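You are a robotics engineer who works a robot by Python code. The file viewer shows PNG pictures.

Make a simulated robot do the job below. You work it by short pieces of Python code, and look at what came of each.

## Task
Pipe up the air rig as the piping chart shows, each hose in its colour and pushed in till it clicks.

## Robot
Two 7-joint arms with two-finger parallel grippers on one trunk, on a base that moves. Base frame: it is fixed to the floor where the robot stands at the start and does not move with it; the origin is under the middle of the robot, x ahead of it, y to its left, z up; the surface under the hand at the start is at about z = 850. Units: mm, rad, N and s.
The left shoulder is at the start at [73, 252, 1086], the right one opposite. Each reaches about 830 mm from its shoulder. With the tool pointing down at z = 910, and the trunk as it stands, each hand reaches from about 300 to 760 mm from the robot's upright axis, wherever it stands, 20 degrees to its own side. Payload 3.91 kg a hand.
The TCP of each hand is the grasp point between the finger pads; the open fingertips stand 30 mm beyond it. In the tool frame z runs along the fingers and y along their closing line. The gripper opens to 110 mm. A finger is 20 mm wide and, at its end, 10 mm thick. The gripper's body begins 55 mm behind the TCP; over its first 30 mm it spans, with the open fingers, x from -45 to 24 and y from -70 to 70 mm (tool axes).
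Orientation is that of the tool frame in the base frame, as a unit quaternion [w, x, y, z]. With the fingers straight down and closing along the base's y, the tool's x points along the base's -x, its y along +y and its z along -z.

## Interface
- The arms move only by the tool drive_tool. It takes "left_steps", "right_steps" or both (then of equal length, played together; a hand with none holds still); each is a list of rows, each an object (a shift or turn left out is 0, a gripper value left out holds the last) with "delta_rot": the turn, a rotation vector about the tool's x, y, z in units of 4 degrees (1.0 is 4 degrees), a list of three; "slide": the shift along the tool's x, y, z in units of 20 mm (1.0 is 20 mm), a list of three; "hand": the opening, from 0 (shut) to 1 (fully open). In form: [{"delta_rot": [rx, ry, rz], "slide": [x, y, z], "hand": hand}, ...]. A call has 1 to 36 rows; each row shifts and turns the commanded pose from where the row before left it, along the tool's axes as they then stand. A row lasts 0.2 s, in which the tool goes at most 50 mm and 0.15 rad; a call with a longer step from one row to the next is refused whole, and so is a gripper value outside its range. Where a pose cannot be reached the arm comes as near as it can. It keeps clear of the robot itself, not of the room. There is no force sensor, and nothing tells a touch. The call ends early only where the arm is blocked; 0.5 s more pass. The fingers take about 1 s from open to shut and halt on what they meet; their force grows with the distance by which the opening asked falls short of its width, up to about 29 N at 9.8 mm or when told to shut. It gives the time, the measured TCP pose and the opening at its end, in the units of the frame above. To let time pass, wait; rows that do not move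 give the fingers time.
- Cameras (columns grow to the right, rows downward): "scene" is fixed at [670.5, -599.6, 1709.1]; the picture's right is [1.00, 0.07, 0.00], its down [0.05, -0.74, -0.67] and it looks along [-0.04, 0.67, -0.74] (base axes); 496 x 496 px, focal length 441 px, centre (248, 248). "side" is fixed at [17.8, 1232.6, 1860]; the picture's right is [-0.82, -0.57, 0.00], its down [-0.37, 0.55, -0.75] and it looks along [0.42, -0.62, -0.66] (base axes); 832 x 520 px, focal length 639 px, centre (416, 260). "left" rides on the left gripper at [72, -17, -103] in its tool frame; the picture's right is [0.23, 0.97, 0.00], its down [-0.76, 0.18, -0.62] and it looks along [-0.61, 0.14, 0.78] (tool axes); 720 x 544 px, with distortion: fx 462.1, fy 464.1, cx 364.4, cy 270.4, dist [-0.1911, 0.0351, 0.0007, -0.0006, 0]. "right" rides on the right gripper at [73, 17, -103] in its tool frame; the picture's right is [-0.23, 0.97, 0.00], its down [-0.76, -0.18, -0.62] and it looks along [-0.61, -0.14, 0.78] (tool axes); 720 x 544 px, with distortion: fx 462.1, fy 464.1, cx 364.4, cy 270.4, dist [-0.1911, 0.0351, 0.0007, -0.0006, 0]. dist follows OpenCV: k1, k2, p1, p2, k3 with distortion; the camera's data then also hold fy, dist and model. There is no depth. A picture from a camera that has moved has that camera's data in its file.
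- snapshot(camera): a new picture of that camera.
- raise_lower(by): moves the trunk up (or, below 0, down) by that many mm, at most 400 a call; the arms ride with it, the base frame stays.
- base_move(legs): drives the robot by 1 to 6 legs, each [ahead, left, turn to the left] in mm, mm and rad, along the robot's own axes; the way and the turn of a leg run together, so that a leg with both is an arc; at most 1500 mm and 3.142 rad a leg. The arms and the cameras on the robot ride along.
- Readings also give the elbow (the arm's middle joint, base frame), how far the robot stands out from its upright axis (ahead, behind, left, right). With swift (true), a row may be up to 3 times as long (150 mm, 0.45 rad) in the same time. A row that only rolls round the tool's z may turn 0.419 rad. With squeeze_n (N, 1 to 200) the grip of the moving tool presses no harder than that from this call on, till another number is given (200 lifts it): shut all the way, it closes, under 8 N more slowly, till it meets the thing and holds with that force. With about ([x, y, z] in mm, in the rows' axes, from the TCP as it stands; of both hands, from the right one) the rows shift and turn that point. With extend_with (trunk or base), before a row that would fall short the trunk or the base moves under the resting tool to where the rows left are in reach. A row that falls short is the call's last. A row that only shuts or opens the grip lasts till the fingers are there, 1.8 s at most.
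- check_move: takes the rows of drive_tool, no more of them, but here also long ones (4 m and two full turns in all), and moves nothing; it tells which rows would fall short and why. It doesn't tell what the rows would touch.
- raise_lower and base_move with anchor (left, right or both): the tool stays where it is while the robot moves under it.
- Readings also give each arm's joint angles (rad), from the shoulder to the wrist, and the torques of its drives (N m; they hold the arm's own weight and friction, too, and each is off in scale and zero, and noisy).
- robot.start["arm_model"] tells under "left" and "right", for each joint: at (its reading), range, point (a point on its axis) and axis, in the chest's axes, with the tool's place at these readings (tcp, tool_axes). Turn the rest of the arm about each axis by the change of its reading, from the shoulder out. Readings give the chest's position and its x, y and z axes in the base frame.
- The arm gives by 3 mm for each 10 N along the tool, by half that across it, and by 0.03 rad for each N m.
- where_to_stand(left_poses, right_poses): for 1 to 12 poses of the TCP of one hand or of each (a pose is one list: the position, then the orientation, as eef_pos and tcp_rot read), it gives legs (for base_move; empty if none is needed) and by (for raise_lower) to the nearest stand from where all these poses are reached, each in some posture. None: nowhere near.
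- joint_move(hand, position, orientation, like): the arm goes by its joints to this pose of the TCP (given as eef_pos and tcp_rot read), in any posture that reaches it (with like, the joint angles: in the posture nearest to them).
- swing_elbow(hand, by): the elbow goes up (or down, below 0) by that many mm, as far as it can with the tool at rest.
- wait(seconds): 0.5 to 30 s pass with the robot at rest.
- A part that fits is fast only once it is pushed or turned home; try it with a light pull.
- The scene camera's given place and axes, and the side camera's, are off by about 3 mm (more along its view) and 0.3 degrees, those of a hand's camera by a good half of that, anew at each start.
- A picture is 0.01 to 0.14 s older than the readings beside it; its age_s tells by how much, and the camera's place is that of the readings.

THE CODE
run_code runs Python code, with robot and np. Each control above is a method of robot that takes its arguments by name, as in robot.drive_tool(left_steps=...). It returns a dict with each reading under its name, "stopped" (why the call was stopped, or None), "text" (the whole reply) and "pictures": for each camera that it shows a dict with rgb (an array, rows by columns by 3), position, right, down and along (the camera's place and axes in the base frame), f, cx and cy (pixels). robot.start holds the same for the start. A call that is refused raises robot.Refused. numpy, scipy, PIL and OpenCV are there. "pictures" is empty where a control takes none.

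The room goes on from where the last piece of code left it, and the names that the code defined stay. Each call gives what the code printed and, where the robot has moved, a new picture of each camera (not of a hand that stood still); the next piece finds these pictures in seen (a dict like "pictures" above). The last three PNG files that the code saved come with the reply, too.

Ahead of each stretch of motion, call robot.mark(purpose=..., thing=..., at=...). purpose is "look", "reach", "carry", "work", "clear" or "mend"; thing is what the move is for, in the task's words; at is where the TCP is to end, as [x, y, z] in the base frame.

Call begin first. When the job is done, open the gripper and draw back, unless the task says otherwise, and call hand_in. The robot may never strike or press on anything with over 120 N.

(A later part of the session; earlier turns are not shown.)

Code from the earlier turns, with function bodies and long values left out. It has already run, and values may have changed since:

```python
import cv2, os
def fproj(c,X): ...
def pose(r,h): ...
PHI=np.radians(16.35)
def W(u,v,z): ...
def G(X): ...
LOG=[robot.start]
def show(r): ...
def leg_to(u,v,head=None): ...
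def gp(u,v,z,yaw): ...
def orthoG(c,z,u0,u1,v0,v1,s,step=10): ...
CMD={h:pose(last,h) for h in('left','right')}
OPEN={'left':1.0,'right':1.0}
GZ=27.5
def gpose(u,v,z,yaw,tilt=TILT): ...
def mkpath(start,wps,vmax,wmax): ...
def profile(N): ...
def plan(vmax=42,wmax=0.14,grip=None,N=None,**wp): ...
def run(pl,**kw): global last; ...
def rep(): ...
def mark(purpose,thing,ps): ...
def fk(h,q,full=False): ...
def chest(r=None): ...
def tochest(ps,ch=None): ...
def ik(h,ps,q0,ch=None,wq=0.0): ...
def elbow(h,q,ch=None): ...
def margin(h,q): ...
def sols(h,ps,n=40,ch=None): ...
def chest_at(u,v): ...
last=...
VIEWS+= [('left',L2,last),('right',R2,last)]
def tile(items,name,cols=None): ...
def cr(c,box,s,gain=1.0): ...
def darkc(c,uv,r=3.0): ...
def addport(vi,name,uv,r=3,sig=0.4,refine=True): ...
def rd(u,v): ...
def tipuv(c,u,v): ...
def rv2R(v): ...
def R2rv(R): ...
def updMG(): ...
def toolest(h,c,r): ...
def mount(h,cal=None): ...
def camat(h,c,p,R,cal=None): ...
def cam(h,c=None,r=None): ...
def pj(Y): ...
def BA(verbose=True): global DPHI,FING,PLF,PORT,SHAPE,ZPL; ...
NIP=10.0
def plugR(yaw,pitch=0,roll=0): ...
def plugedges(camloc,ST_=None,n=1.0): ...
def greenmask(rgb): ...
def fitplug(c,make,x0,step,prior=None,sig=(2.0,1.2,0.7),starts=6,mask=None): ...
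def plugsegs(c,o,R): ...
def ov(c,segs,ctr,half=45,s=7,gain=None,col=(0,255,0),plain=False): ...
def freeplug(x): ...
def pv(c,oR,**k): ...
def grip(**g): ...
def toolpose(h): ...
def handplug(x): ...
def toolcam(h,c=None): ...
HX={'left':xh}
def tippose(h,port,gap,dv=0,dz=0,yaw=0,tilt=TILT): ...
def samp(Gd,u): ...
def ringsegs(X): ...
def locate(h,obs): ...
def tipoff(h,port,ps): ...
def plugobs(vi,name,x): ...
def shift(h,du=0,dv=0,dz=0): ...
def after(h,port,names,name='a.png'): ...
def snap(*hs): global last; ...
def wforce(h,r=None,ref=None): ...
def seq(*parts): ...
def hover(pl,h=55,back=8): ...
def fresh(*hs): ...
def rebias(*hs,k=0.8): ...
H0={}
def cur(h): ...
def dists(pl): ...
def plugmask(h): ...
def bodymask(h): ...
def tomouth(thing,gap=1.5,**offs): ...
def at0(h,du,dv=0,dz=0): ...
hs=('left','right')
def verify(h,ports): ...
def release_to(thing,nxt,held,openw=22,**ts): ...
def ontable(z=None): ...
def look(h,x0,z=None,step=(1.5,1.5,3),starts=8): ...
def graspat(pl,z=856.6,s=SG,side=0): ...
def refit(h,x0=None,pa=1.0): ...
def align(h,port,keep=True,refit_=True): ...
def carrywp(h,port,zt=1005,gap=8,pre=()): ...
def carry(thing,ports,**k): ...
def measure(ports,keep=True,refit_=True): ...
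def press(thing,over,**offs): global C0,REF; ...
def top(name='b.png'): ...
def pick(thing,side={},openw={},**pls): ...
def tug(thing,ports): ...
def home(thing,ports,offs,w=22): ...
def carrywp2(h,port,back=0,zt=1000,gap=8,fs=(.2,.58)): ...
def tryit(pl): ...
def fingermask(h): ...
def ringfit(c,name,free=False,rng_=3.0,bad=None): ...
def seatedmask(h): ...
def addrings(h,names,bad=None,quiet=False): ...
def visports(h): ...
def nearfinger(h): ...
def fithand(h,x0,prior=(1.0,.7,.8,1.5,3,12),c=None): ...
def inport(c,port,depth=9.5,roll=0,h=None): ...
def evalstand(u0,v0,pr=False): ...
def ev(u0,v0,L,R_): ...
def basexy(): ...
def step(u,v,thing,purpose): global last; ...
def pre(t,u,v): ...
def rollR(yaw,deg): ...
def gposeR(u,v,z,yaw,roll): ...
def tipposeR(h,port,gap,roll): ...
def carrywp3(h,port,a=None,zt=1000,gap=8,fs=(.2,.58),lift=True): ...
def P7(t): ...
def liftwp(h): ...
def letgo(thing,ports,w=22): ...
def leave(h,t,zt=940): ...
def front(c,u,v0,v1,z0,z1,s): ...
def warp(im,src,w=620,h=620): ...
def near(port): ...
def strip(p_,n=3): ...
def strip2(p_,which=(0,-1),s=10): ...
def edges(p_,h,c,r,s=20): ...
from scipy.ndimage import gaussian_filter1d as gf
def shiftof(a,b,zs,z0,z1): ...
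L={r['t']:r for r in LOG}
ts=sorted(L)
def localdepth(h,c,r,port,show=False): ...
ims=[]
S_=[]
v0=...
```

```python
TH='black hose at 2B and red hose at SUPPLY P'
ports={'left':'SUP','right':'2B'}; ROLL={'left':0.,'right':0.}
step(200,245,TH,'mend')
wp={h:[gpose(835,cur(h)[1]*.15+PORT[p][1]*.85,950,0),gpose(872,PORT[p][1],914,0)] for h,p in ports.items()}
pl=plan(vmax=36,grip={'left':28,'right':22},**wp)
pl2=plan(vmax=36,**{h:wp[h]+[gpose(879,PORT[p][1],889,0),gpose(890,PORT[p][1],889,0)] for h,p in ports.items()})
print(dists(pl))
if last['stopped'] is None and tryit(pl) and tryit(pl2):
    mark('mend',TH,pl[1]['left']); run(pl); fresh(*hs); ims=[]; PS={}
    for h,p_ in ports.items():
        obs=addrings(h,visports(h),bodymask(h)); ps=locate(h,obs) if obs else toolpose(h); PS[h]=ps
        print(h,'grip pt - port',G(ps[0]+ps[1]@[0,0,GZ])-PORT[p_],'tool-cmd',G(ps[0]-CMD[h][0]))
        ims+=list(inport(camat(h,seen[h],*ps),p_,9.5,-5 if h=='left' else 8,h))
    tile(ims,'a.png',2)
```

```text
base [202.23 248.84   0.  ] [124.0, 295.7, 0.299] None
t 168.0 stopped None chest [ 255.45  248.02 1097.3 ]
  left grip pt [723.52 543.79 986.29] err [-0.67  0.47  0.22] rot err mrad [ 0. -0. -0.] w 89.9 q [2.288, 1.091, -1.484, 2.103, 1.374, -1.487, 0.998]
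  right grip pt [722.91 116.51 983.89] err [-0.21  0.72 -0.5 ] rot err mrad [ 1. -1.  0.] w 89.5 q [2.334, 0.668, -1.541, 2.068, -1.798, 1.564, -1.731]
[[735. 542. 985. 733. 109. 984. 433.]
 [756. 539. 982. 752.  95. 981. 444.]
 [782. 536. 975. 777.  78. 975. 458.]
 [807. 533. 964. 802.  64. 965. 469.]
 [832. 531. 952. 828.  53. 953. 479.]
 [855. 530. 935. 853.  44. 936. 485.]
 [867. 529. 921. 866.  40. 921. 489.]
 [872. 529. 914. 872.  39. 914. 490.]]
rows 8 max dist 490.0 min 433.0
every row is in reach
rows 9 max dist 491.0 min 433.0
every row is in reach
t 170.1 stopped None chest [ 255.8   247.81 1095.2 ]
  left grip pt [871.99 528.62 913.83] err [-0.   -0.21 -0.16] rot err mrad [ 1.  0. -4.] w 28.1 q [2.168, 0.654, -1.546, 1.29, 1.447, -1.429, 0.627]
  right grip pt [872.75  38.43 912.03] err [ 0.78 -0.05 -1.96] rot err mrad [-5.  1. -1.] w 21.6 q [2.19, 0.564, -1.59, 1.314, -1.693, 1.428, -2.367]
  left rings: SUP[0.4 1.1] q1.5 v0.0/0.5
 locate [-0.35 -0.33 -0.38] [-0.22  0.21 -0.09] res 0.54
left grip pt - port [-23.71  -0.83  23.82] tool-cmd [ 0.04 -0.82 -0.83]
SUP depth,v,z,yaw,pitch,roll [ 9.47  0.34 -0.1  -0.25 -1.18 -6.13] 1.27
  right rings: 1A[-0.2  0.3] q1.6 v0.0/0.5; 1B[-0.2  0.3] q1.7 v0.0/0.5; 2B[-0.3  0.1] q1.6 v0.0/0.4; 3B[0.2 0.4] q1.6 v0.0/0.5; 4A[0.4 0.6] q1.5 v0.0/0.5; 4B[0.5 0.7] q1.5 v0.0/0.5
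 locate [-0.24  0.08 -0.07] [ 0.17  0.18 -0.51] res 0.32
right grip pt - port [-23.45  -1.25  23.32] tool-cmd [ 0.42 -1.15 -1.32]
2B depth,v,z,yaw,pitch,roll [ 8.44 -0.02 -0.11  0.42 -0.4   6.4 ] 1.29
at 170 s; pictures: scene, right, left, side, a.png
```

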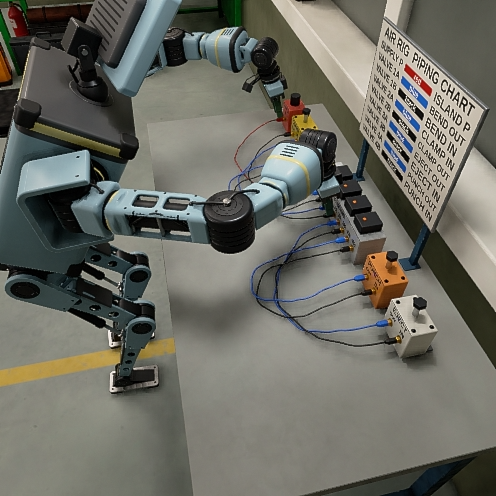

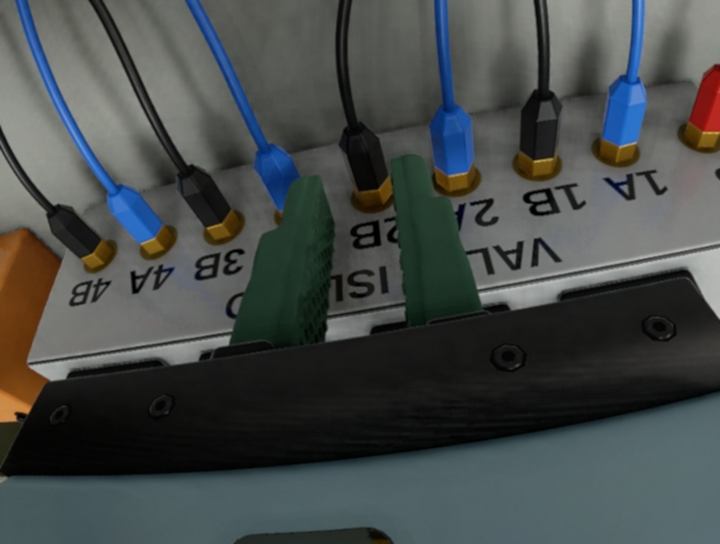

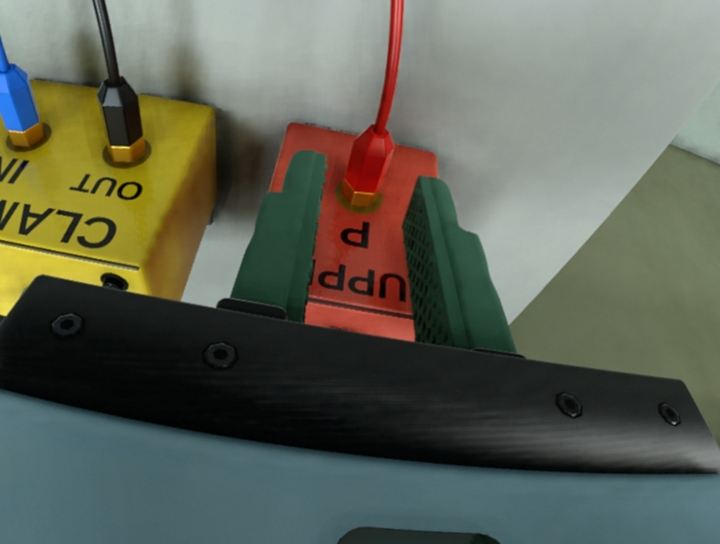

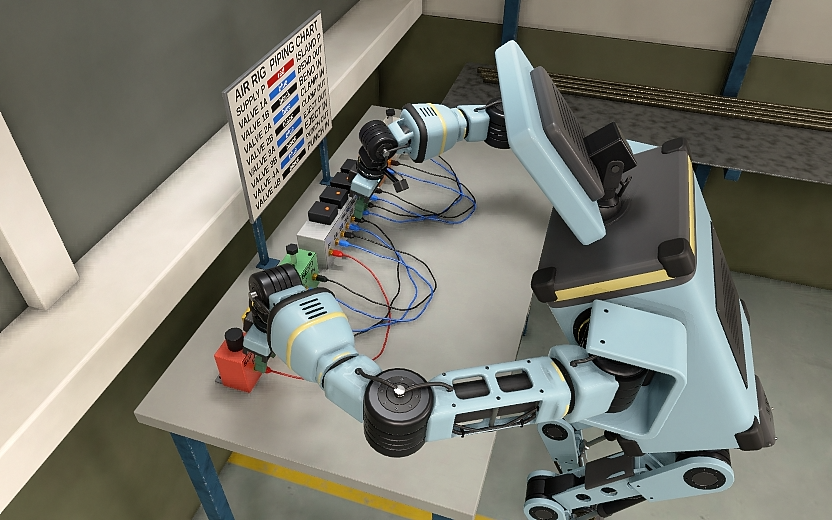

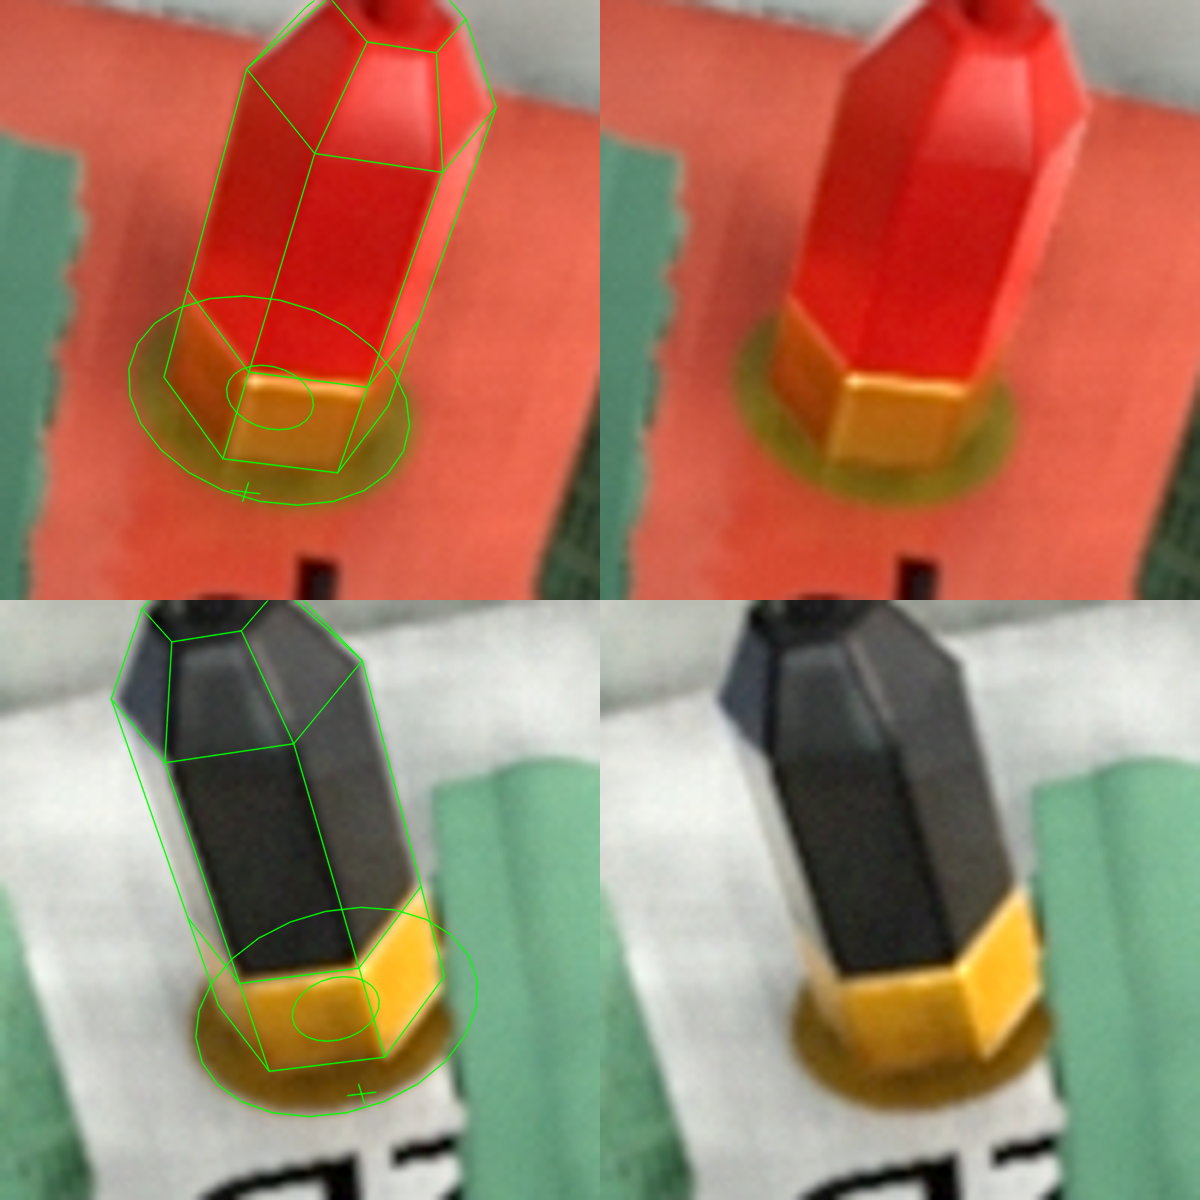

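```python
tg={'left':(879.0,PORT['SUP'][1]+0.7,889.4),'right':(878.0,PORT['2B'][1]+1.1,889.7)}
wp={h:[gpose(t[0]-3.5,t[1],t[2]+13,0),gpose(*t,0)] for h,t in tg.items()}
pl=seq(dict(vmax=12,**wp),('grip',{h:0 for h in hs}))
if tryit(pl):
    mark('mend',TH,pl[1]['left']); run(pl); fresh(*hs)
    for h,ro in(('left',-6),('right',7)):
        xh,s,tc=refit(h,[16.3,0,0.3,0,0,ro],1.5); HX[h]=xh; H0[h]=xh.copy()
    offs=measure(ports,False)
```

```text
rows 5 max dist 490.0 min 490.0
every row is in reach
t 171.9 stopped None chest [ 255.87  247.69 1095.1 ]
  left grip pt [877.84 529.35 889.63] err [-1.14 -0.13  0.24] rot err mrad [-1.  1. -4.] w 14.2 q [2.126, 0.641, -1.548, 1.257, 1.426, -1.389, 0.609]
  right grip pt [880.47  39.88 889.43] err [ 2.49  0.24 -0.26] rot err mrad [-3.  1. -0.] w 13.9 q [2.154, 0.55, -1.599, 1.288, -1.716, 1.388, -2.374]
left in hand [16.38  0.43 -0.33  0.79 -1.77 -5.34] at grasp [16.3   0.4  -0.08  0.78 -1.31 -5.82] 1.13
  left rings: 
left SUP tip offset (u,v,z) [ 8.26  0.99 -0.38] yaw 0.5 pitch -1.8
  tool-cmd [-1.34 -0.11  0.23]
right in hand [15.57 -0.33 -0.56 -0.52 -1.9   4.18] at grasp [15.56 -0.29 -0.23 -0.48 -1.25  4.44] 0.97
  right rings: 1A[-0.2  0.7] q1.9 v0.0/0.6; 1B[-0.1  0.7] q1.9 v0.0/0.6; 2A[0.5 0.8] q1.9 v0.0/0.4; 3B[0.9 1. ] q1.8 v0.0/0.6; 4A[1.1 1.1] q1.8 v0.0/0.6; 4B[1.5 1.1] q1.9 v0.0/0.6
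 locate [-0.7  -0.34 -0.17] [ 0.4   0.33 -0.57] res 0.38
right 2B tip offset (u,v,z) [ 9.05 -0.24 -0.72] yaw -0.6 pitch -1.9
  tool-cmd [ 1.31 -0.79 -0.18]
at 172 s; pictures: scene, right, left, side, a.png
```

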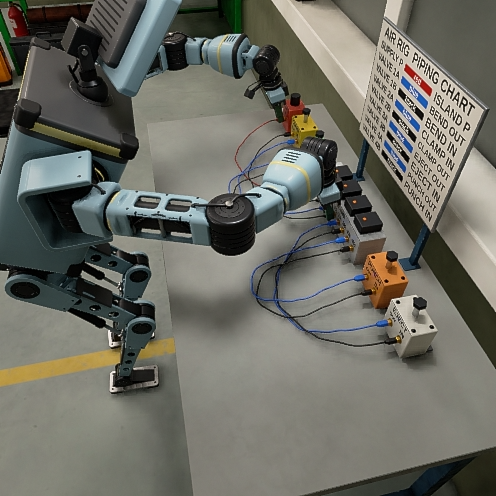

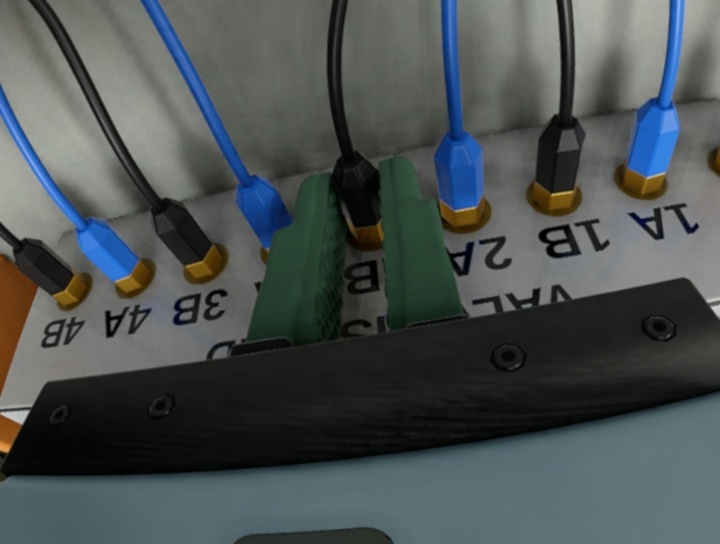

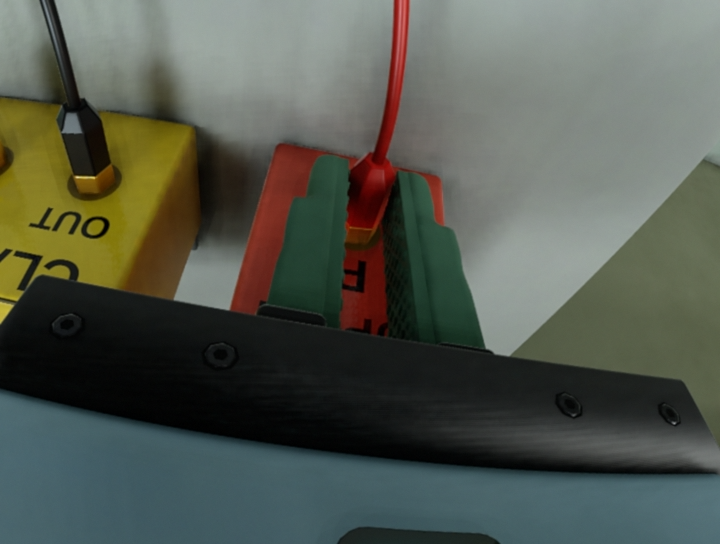

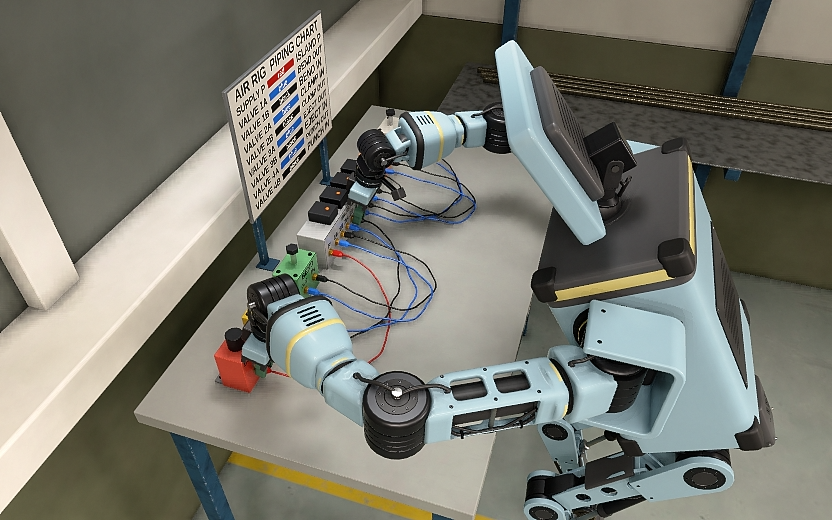

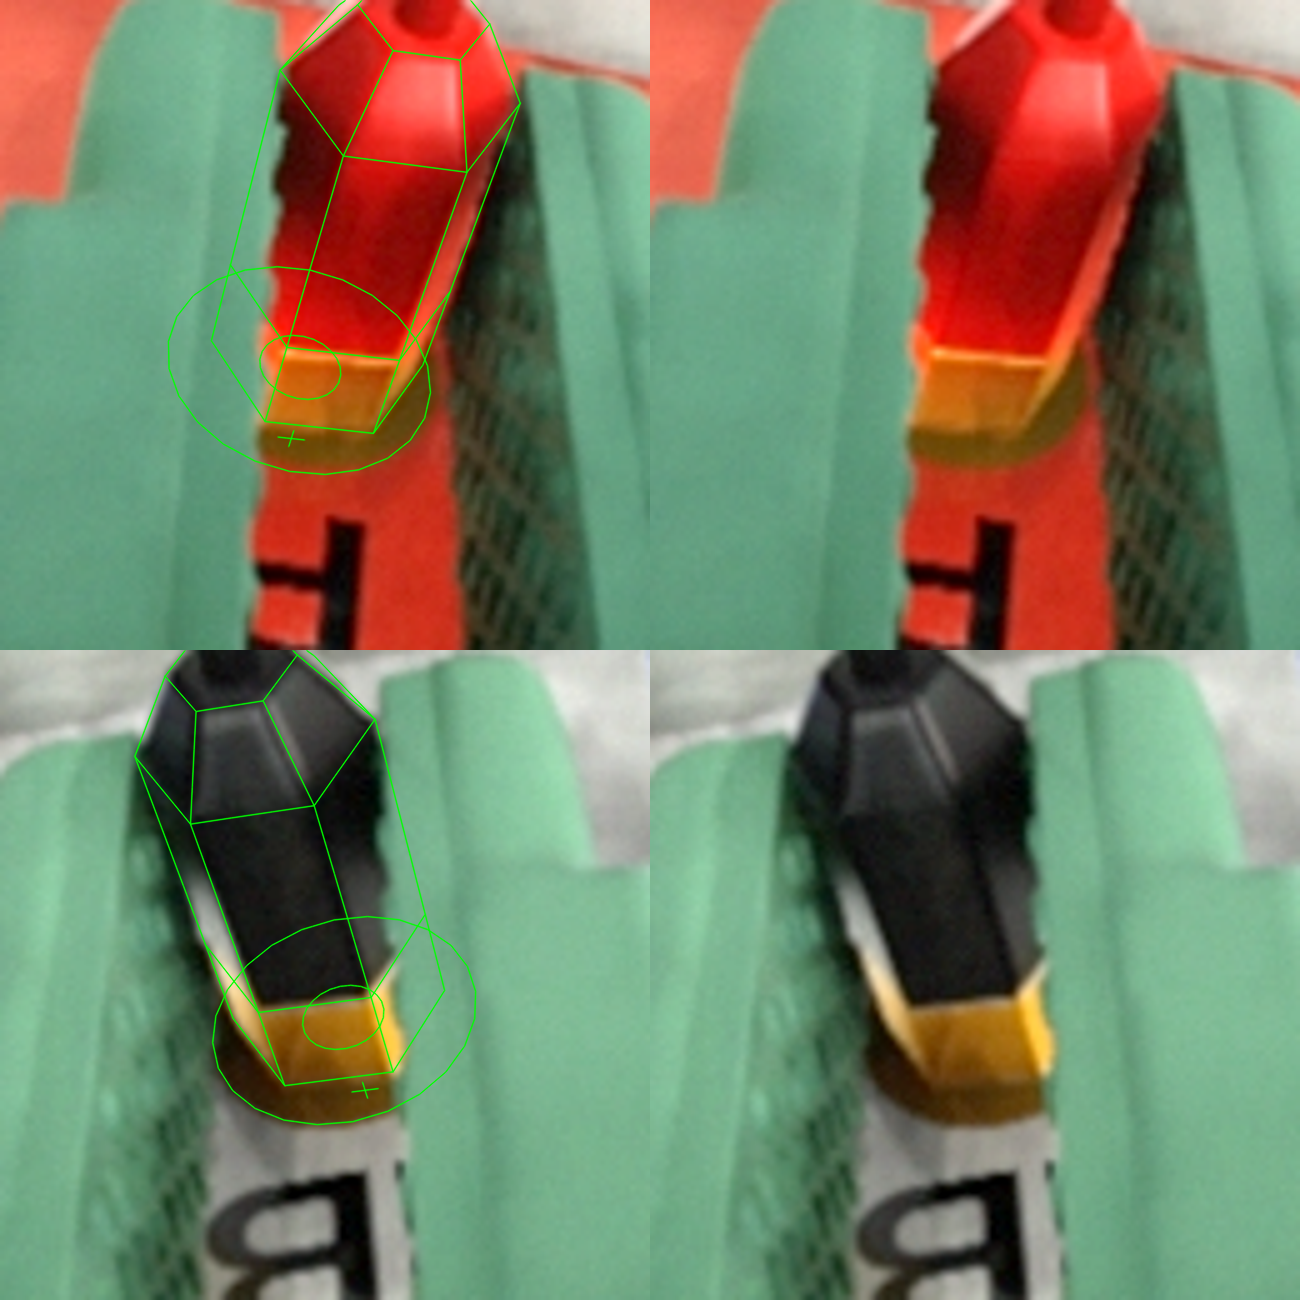

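```python
REF=last; C0={h:CMD[h] for h in hs}; B0={h:G(toolpose(h)[0]-CMD[h][0])[0] for h in hs}; PRE={h:(seen[h],last) for h in hs}
pl=plan(vmax=4.5,**{h:[shift(h,11.3)] for h in hs}); mark('mend',TH,C0['left']); run(pl); fresh(*hs)
print('force',{h:round(wforce(h,last,REF),1) for h in hs}); PRS={h:(seen[h],last) for h in hs}
def cmp(sets):
    ims=[]
    for h,p_ in ports.items():
        v0=PORT[p_][1]
        for S_ in sets:
            c,r=S_[h]; im=front(cam(h,c,r),895.8,v0-13,v0+13,882,918,16); im=np.clip(im.astype(float)*(2.0 if h=='left' else 1.6),0,255).astype(np.uint8); cv2.putText(im,f"{p_} {r['t']}",(60,560),0,.8,(255,255,255),2); ims.append(im)
    tile(ims,'a.png',len(sets))
cmp([PRE,PRS])
```

```text
t 172.8 stopped None chest [ 252.06  248.91 1095.  ]
  left grip pt [877.9  529.49 892.06] err [-11.69  -0.04   2.84] rot err mrad [ 1. 27. -4.] w 14.2 q [2.122, 0.611, -1.545, 1.196, 1.443, -1.41, 0.576]
  right grip pt [880.58  38.77 891.01] err [-8.2  -0.87  1.44] rot err mrad [-2. 19. -1.] w 13.9 q [2.15, 0.524, -1.597, 1.23, -1.696, 1.4, -2.409]
force {'left': 25.1, 'right': 17.5}
at 173 s; pictures: scene, side, a.png
```

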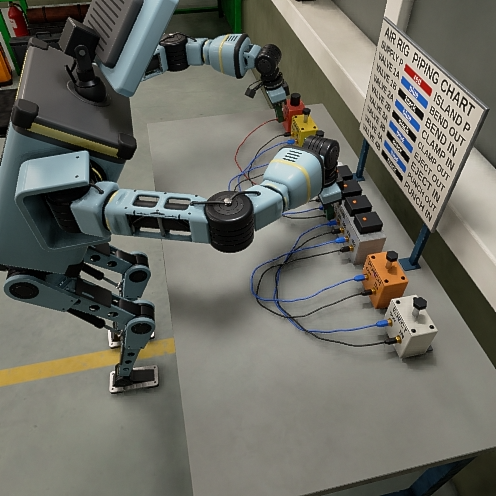

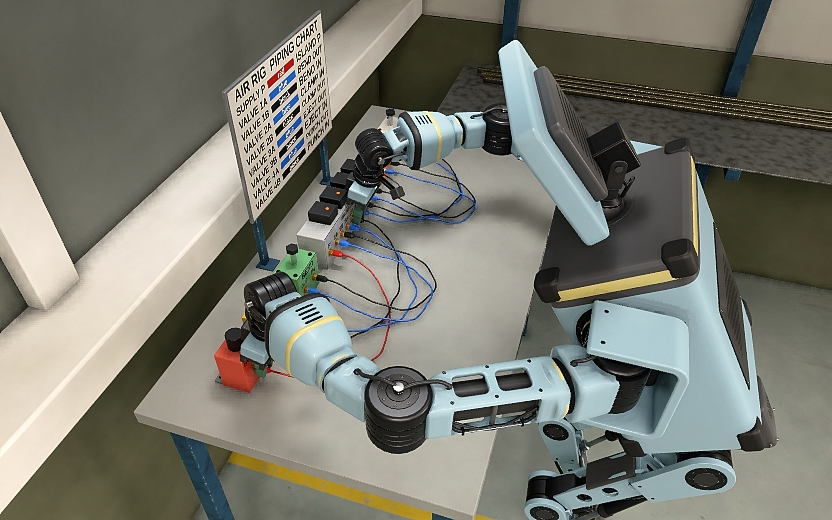

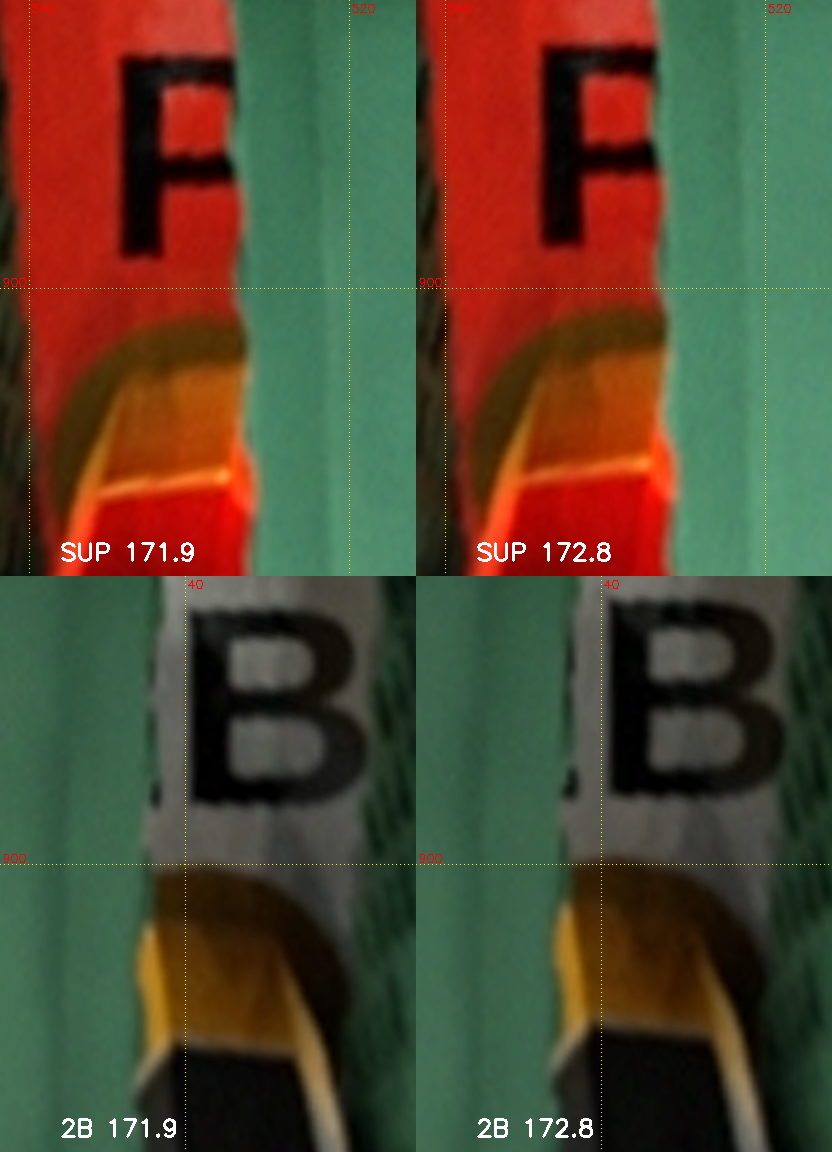

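```python
pl=plan(vmax=7,left=[(C0['left'][0]+W(-1.8,0,0),C0['left'][1])],right=[(C0['right'][0]+W(-0.6,0,0),C0['right'][1])])
mark('mend',TH,pl[1]['left']); run(pl); fresh(*hs); print('force',{h:round(wforce(h,last,REF),1) for h in hs}); TG={h:(seen[h],last) for h in hs}
zs,e0=edges('2B','right',*PRS['right']); _,e1=edges('2B','right',*TG['right'])
sl=shiftof(e0,e1,zs,886.5,891.5)-shiftof(e0,e1,zs,897.3,901.5); print('2B slip',sl)
if sl<0.4 and all(wforce(h,last,REF)>-6.5 for h in hs):
    letgo(TH,ports,21); RL={h:(seen[h],last) for h in hs}; cmp([PRE,PRS,TG,RL])
else: cmp([PRE,PRS,TG])
```

```text
t 173.7 stopped None chest [ 256.63  248.51 1099.5 ]
  left grip pt [878.28 529.44 890.13] err [ 1.1  -0.05  0.74] rot err mrad [-1.  1. -2.] w 14.2 q [2.114, 0.642, -1.553, 1.258, 1.422, -1.381, 0.613]
  right grip pt [880.66  38.79 890.46] err [ 3.16 -0.93  0.74] rot err mrad [ 1. -4. -2.] w 13.9 q [2.142, 0.55, -1.602, 1.286, -1.719, 1.377, -2.374]
force {'left': -0.9, 'right': -0.7}
2B slip 0.25
t 174.2 stopped None chest [ 254.5   247.99 1099.8 ]
  left grip pt [877.37 529.52 889.16] err [ 0.08  0.04 -0.26] rot err mrad [-2. -3.  2.] w 21.2 q [2.114, 0.646, -1.553, 1.264, 1.419, -1.381, 0.621]
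  right grip pt [877.39  40.07 890.56] err [-0.11  0.35  0.84] rot err mrad [ 0. -4.  0.] w 21.0 q [2.14, 0.553, -1.602, 1.297, -1.723, 1.377, -2.368]
SUP depth,v,z,yaw,pitch,roll [ 9.83  0.35 -0.09 -0.16 -0.83 -7.92] 1.28
 locate [-0.53 -0.42 -0.2 ] [-0.49  0.04 -0.38] res 0.22
2B depth,v,z,yaw,pitch,roll [ 9.78  0.86 -0.14  0.85 -0.1  13.23] 1.21
at 174 s; pictures: scene, right, left, side, a.png
```

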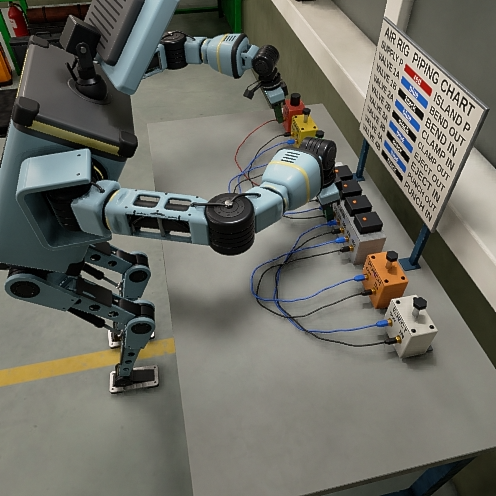

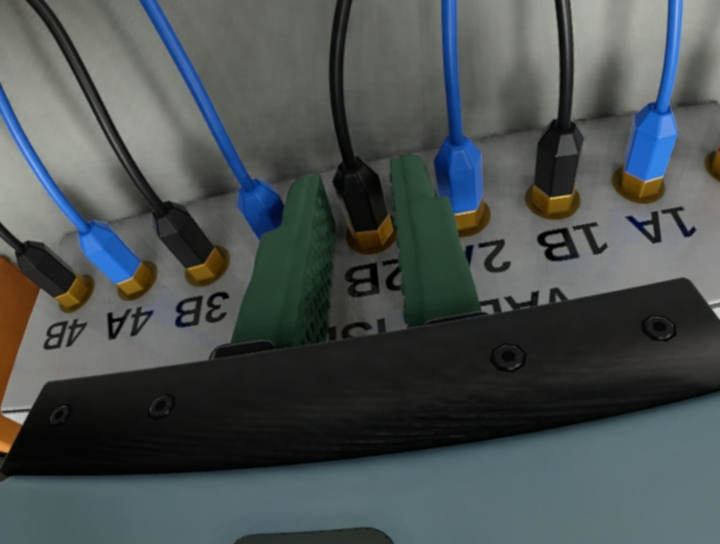

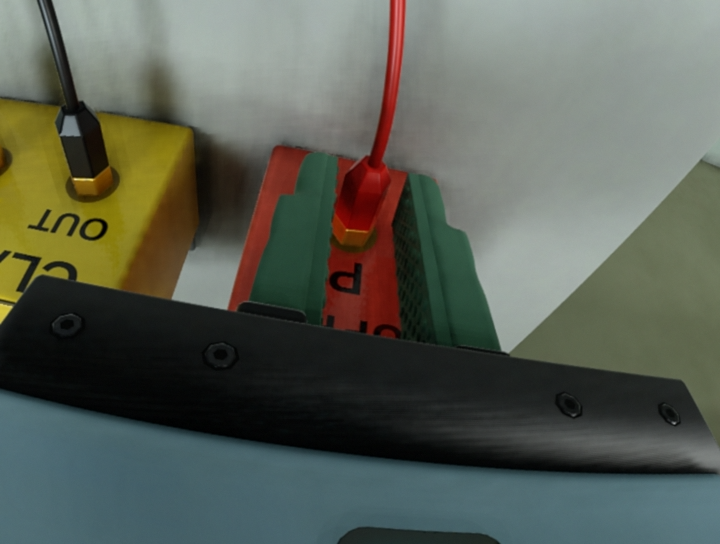

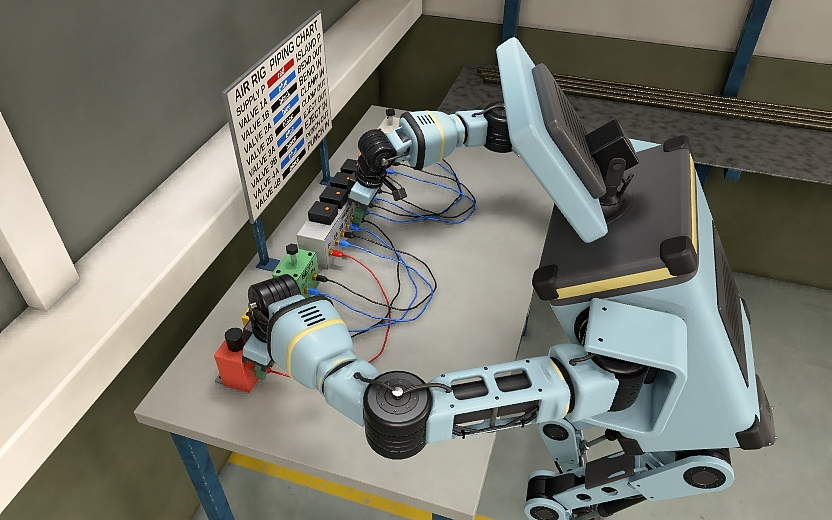

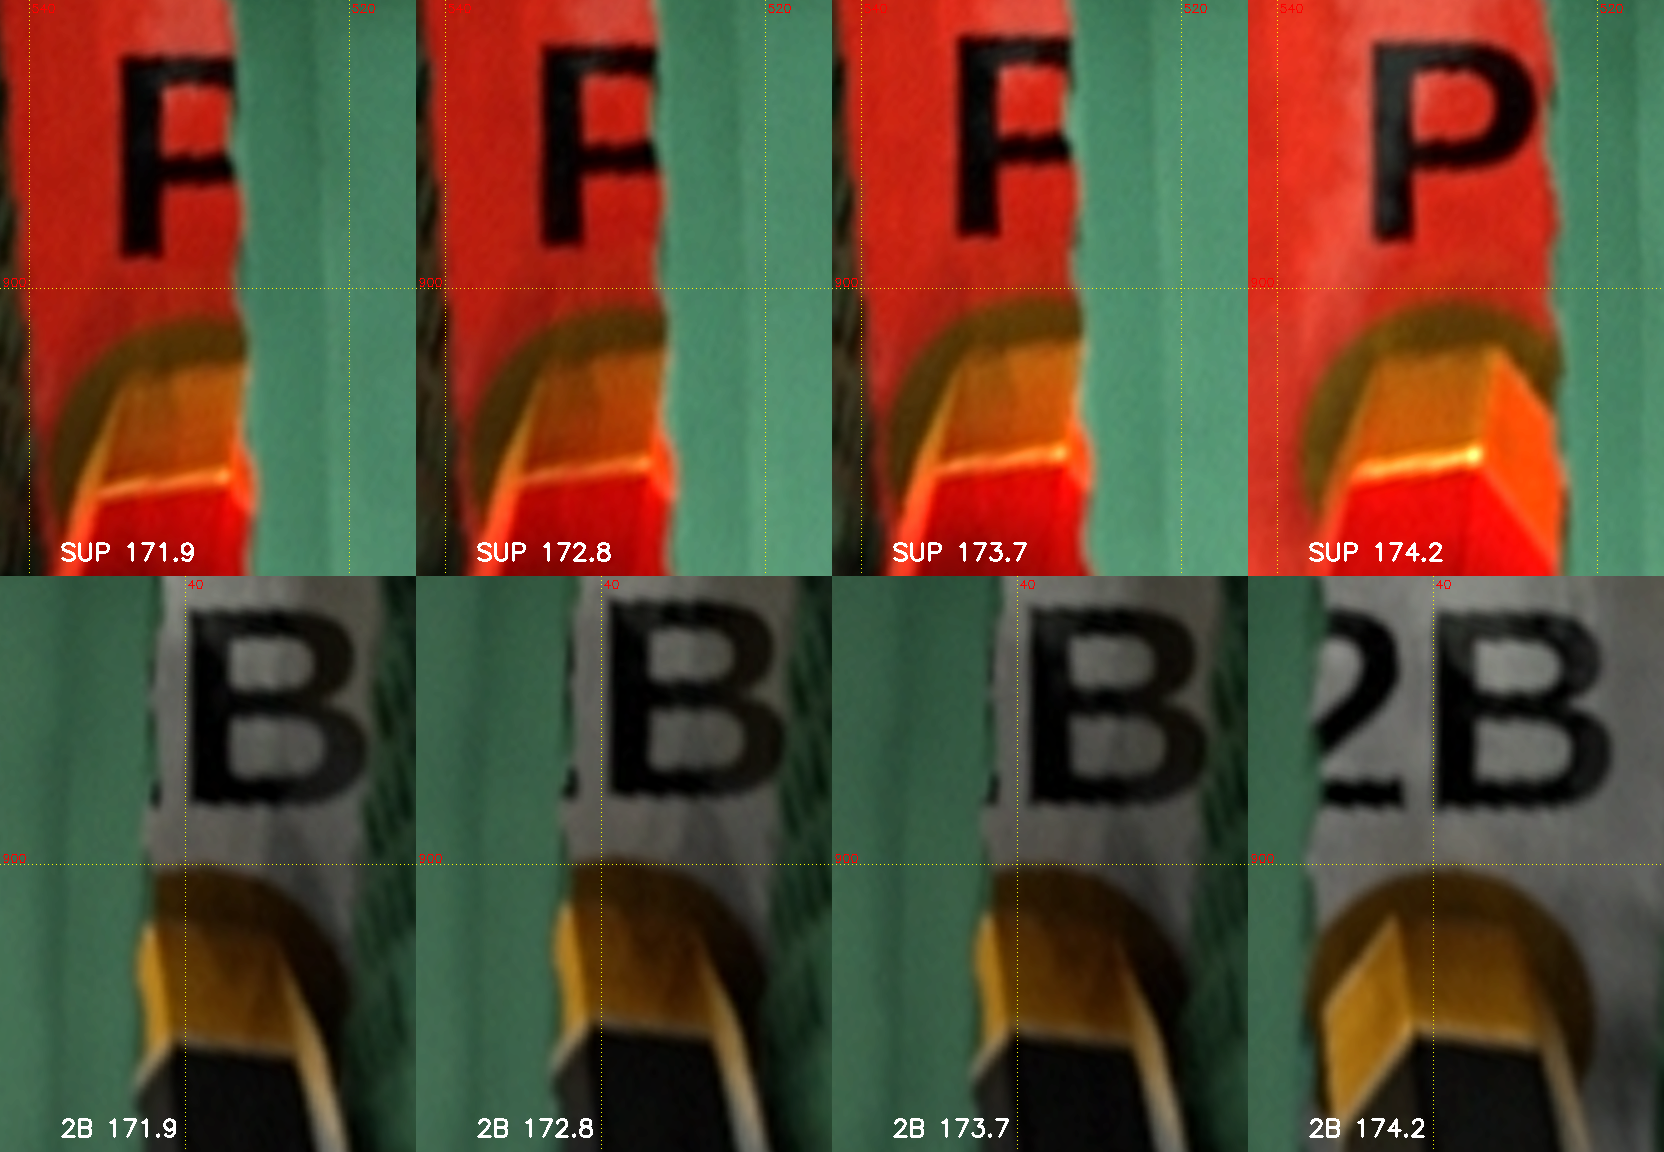

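```python
fin={'left':gpose(720,500,995,0,np.radians(24)),'right':gpose(720,-10,995,0,np.radians(24))}
wp={}
for h in hs:
    a=cur(h); p,R=CMD[h]; b=G(fin[h][0])
    wp[h]=[(p-R@[0,0,32],R),gpose(815,a[1]+(b[1]-a[1])*.35,958,0),fin[h]]
pl=plan(vmax=38,grip={h:100 for h in hs},**wp)
for h in hs:
    rows=pl[0][h+'_steps']; n=len(rows)
    for i,r in enumerate(rows): r['hand']=float(OPEN[h]+(100/110-OPEN[h])*np.clip((i-2)/max(1,n-3),0,1))
print(dists(pl))
if tryit(pl):
    mark('clear',TH,fin['left']); run(pl); fresh(*hs); top()
```

```text
[[875. 530. 903. 875.  40. 903. 490.]
 [864. 529. 927. 864.  39. 928. 490.]
 [838. 524. 947. 837.  30. 947. 494.]
 [808. 518. 961. 807.  20. 962. 498.]
 [778. 512. 975. 778.  10. 975. 502.]
 [749. 506. 987. 748.  -0. 987. 506.]
 [729. 502. 993. 729.  -7. 993. 509.]
 [720. 500. 995. 720. -10. 995. 510.]]
rows 8 max dist 510.0 min 490.0
every row is in reach
t 176.3 stopped None chest [ 254.6   247.96 1099.9 ]
  left grip pt [719.67 499.82 995.81] err [-0.4  -0.31  0.78] rot err mrad [ 4. -3.  3.] w 99.8 q [2.3, 0.965, -1.468, 2.082, 1.419, -1.56, 1.101]
  right grip pt [719.72 -10.04 995.08] err [-0.29 -0.06  0.08] rot err mrad [ 1. -1.  0.] w 99.6 q [2.314, 1.019, -1.482, 2.103, -1.71, 1.555, -2.049]
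at 176 s; pictures: scene, right, left, side, b.png
```

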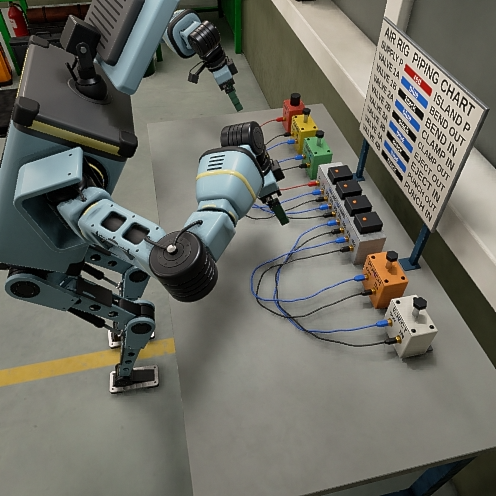

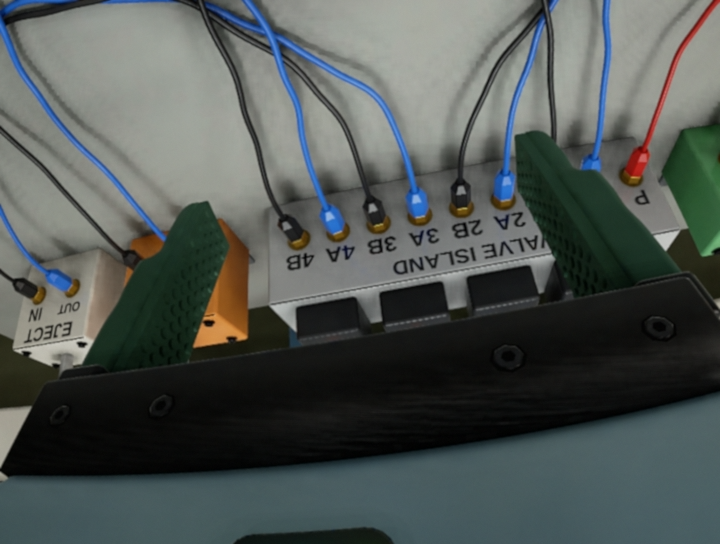

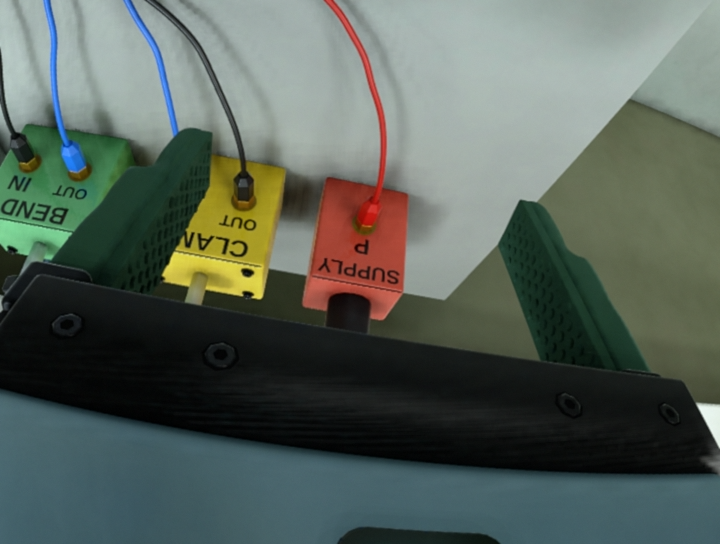

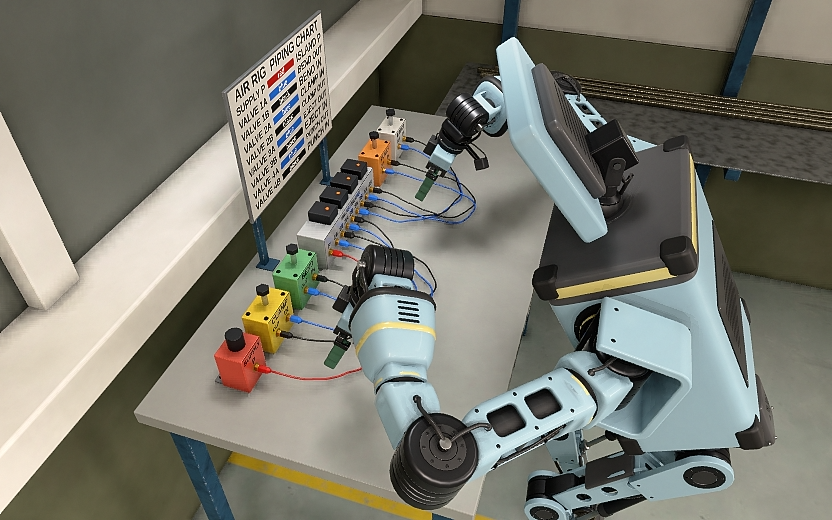

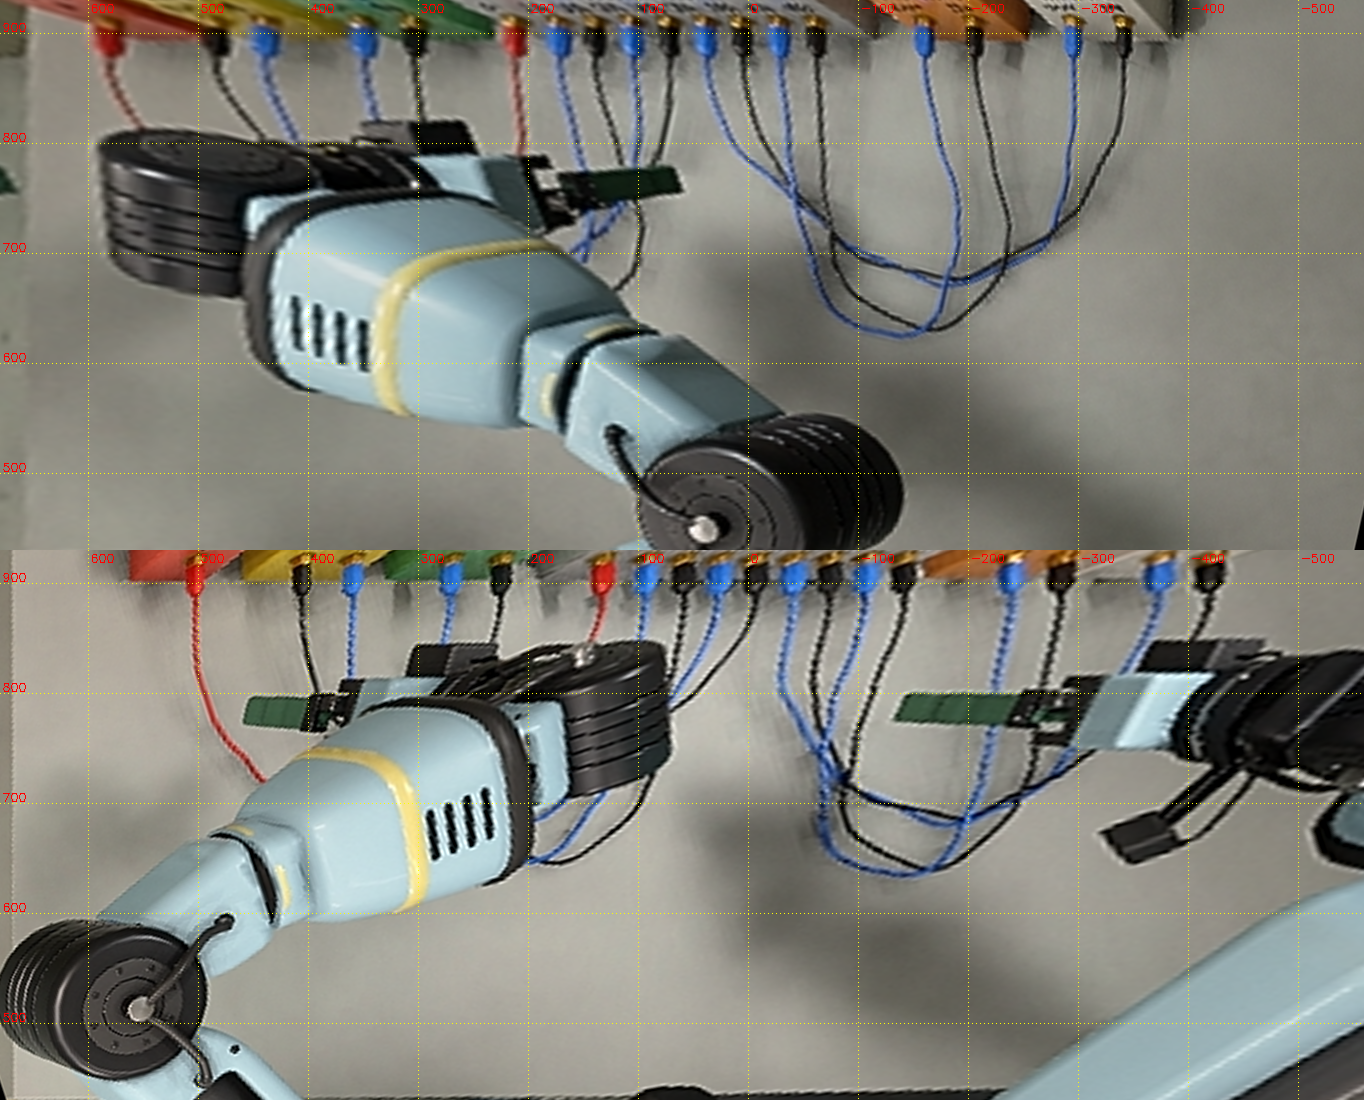

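Request:
hand_in()

```text
Handed in.
```

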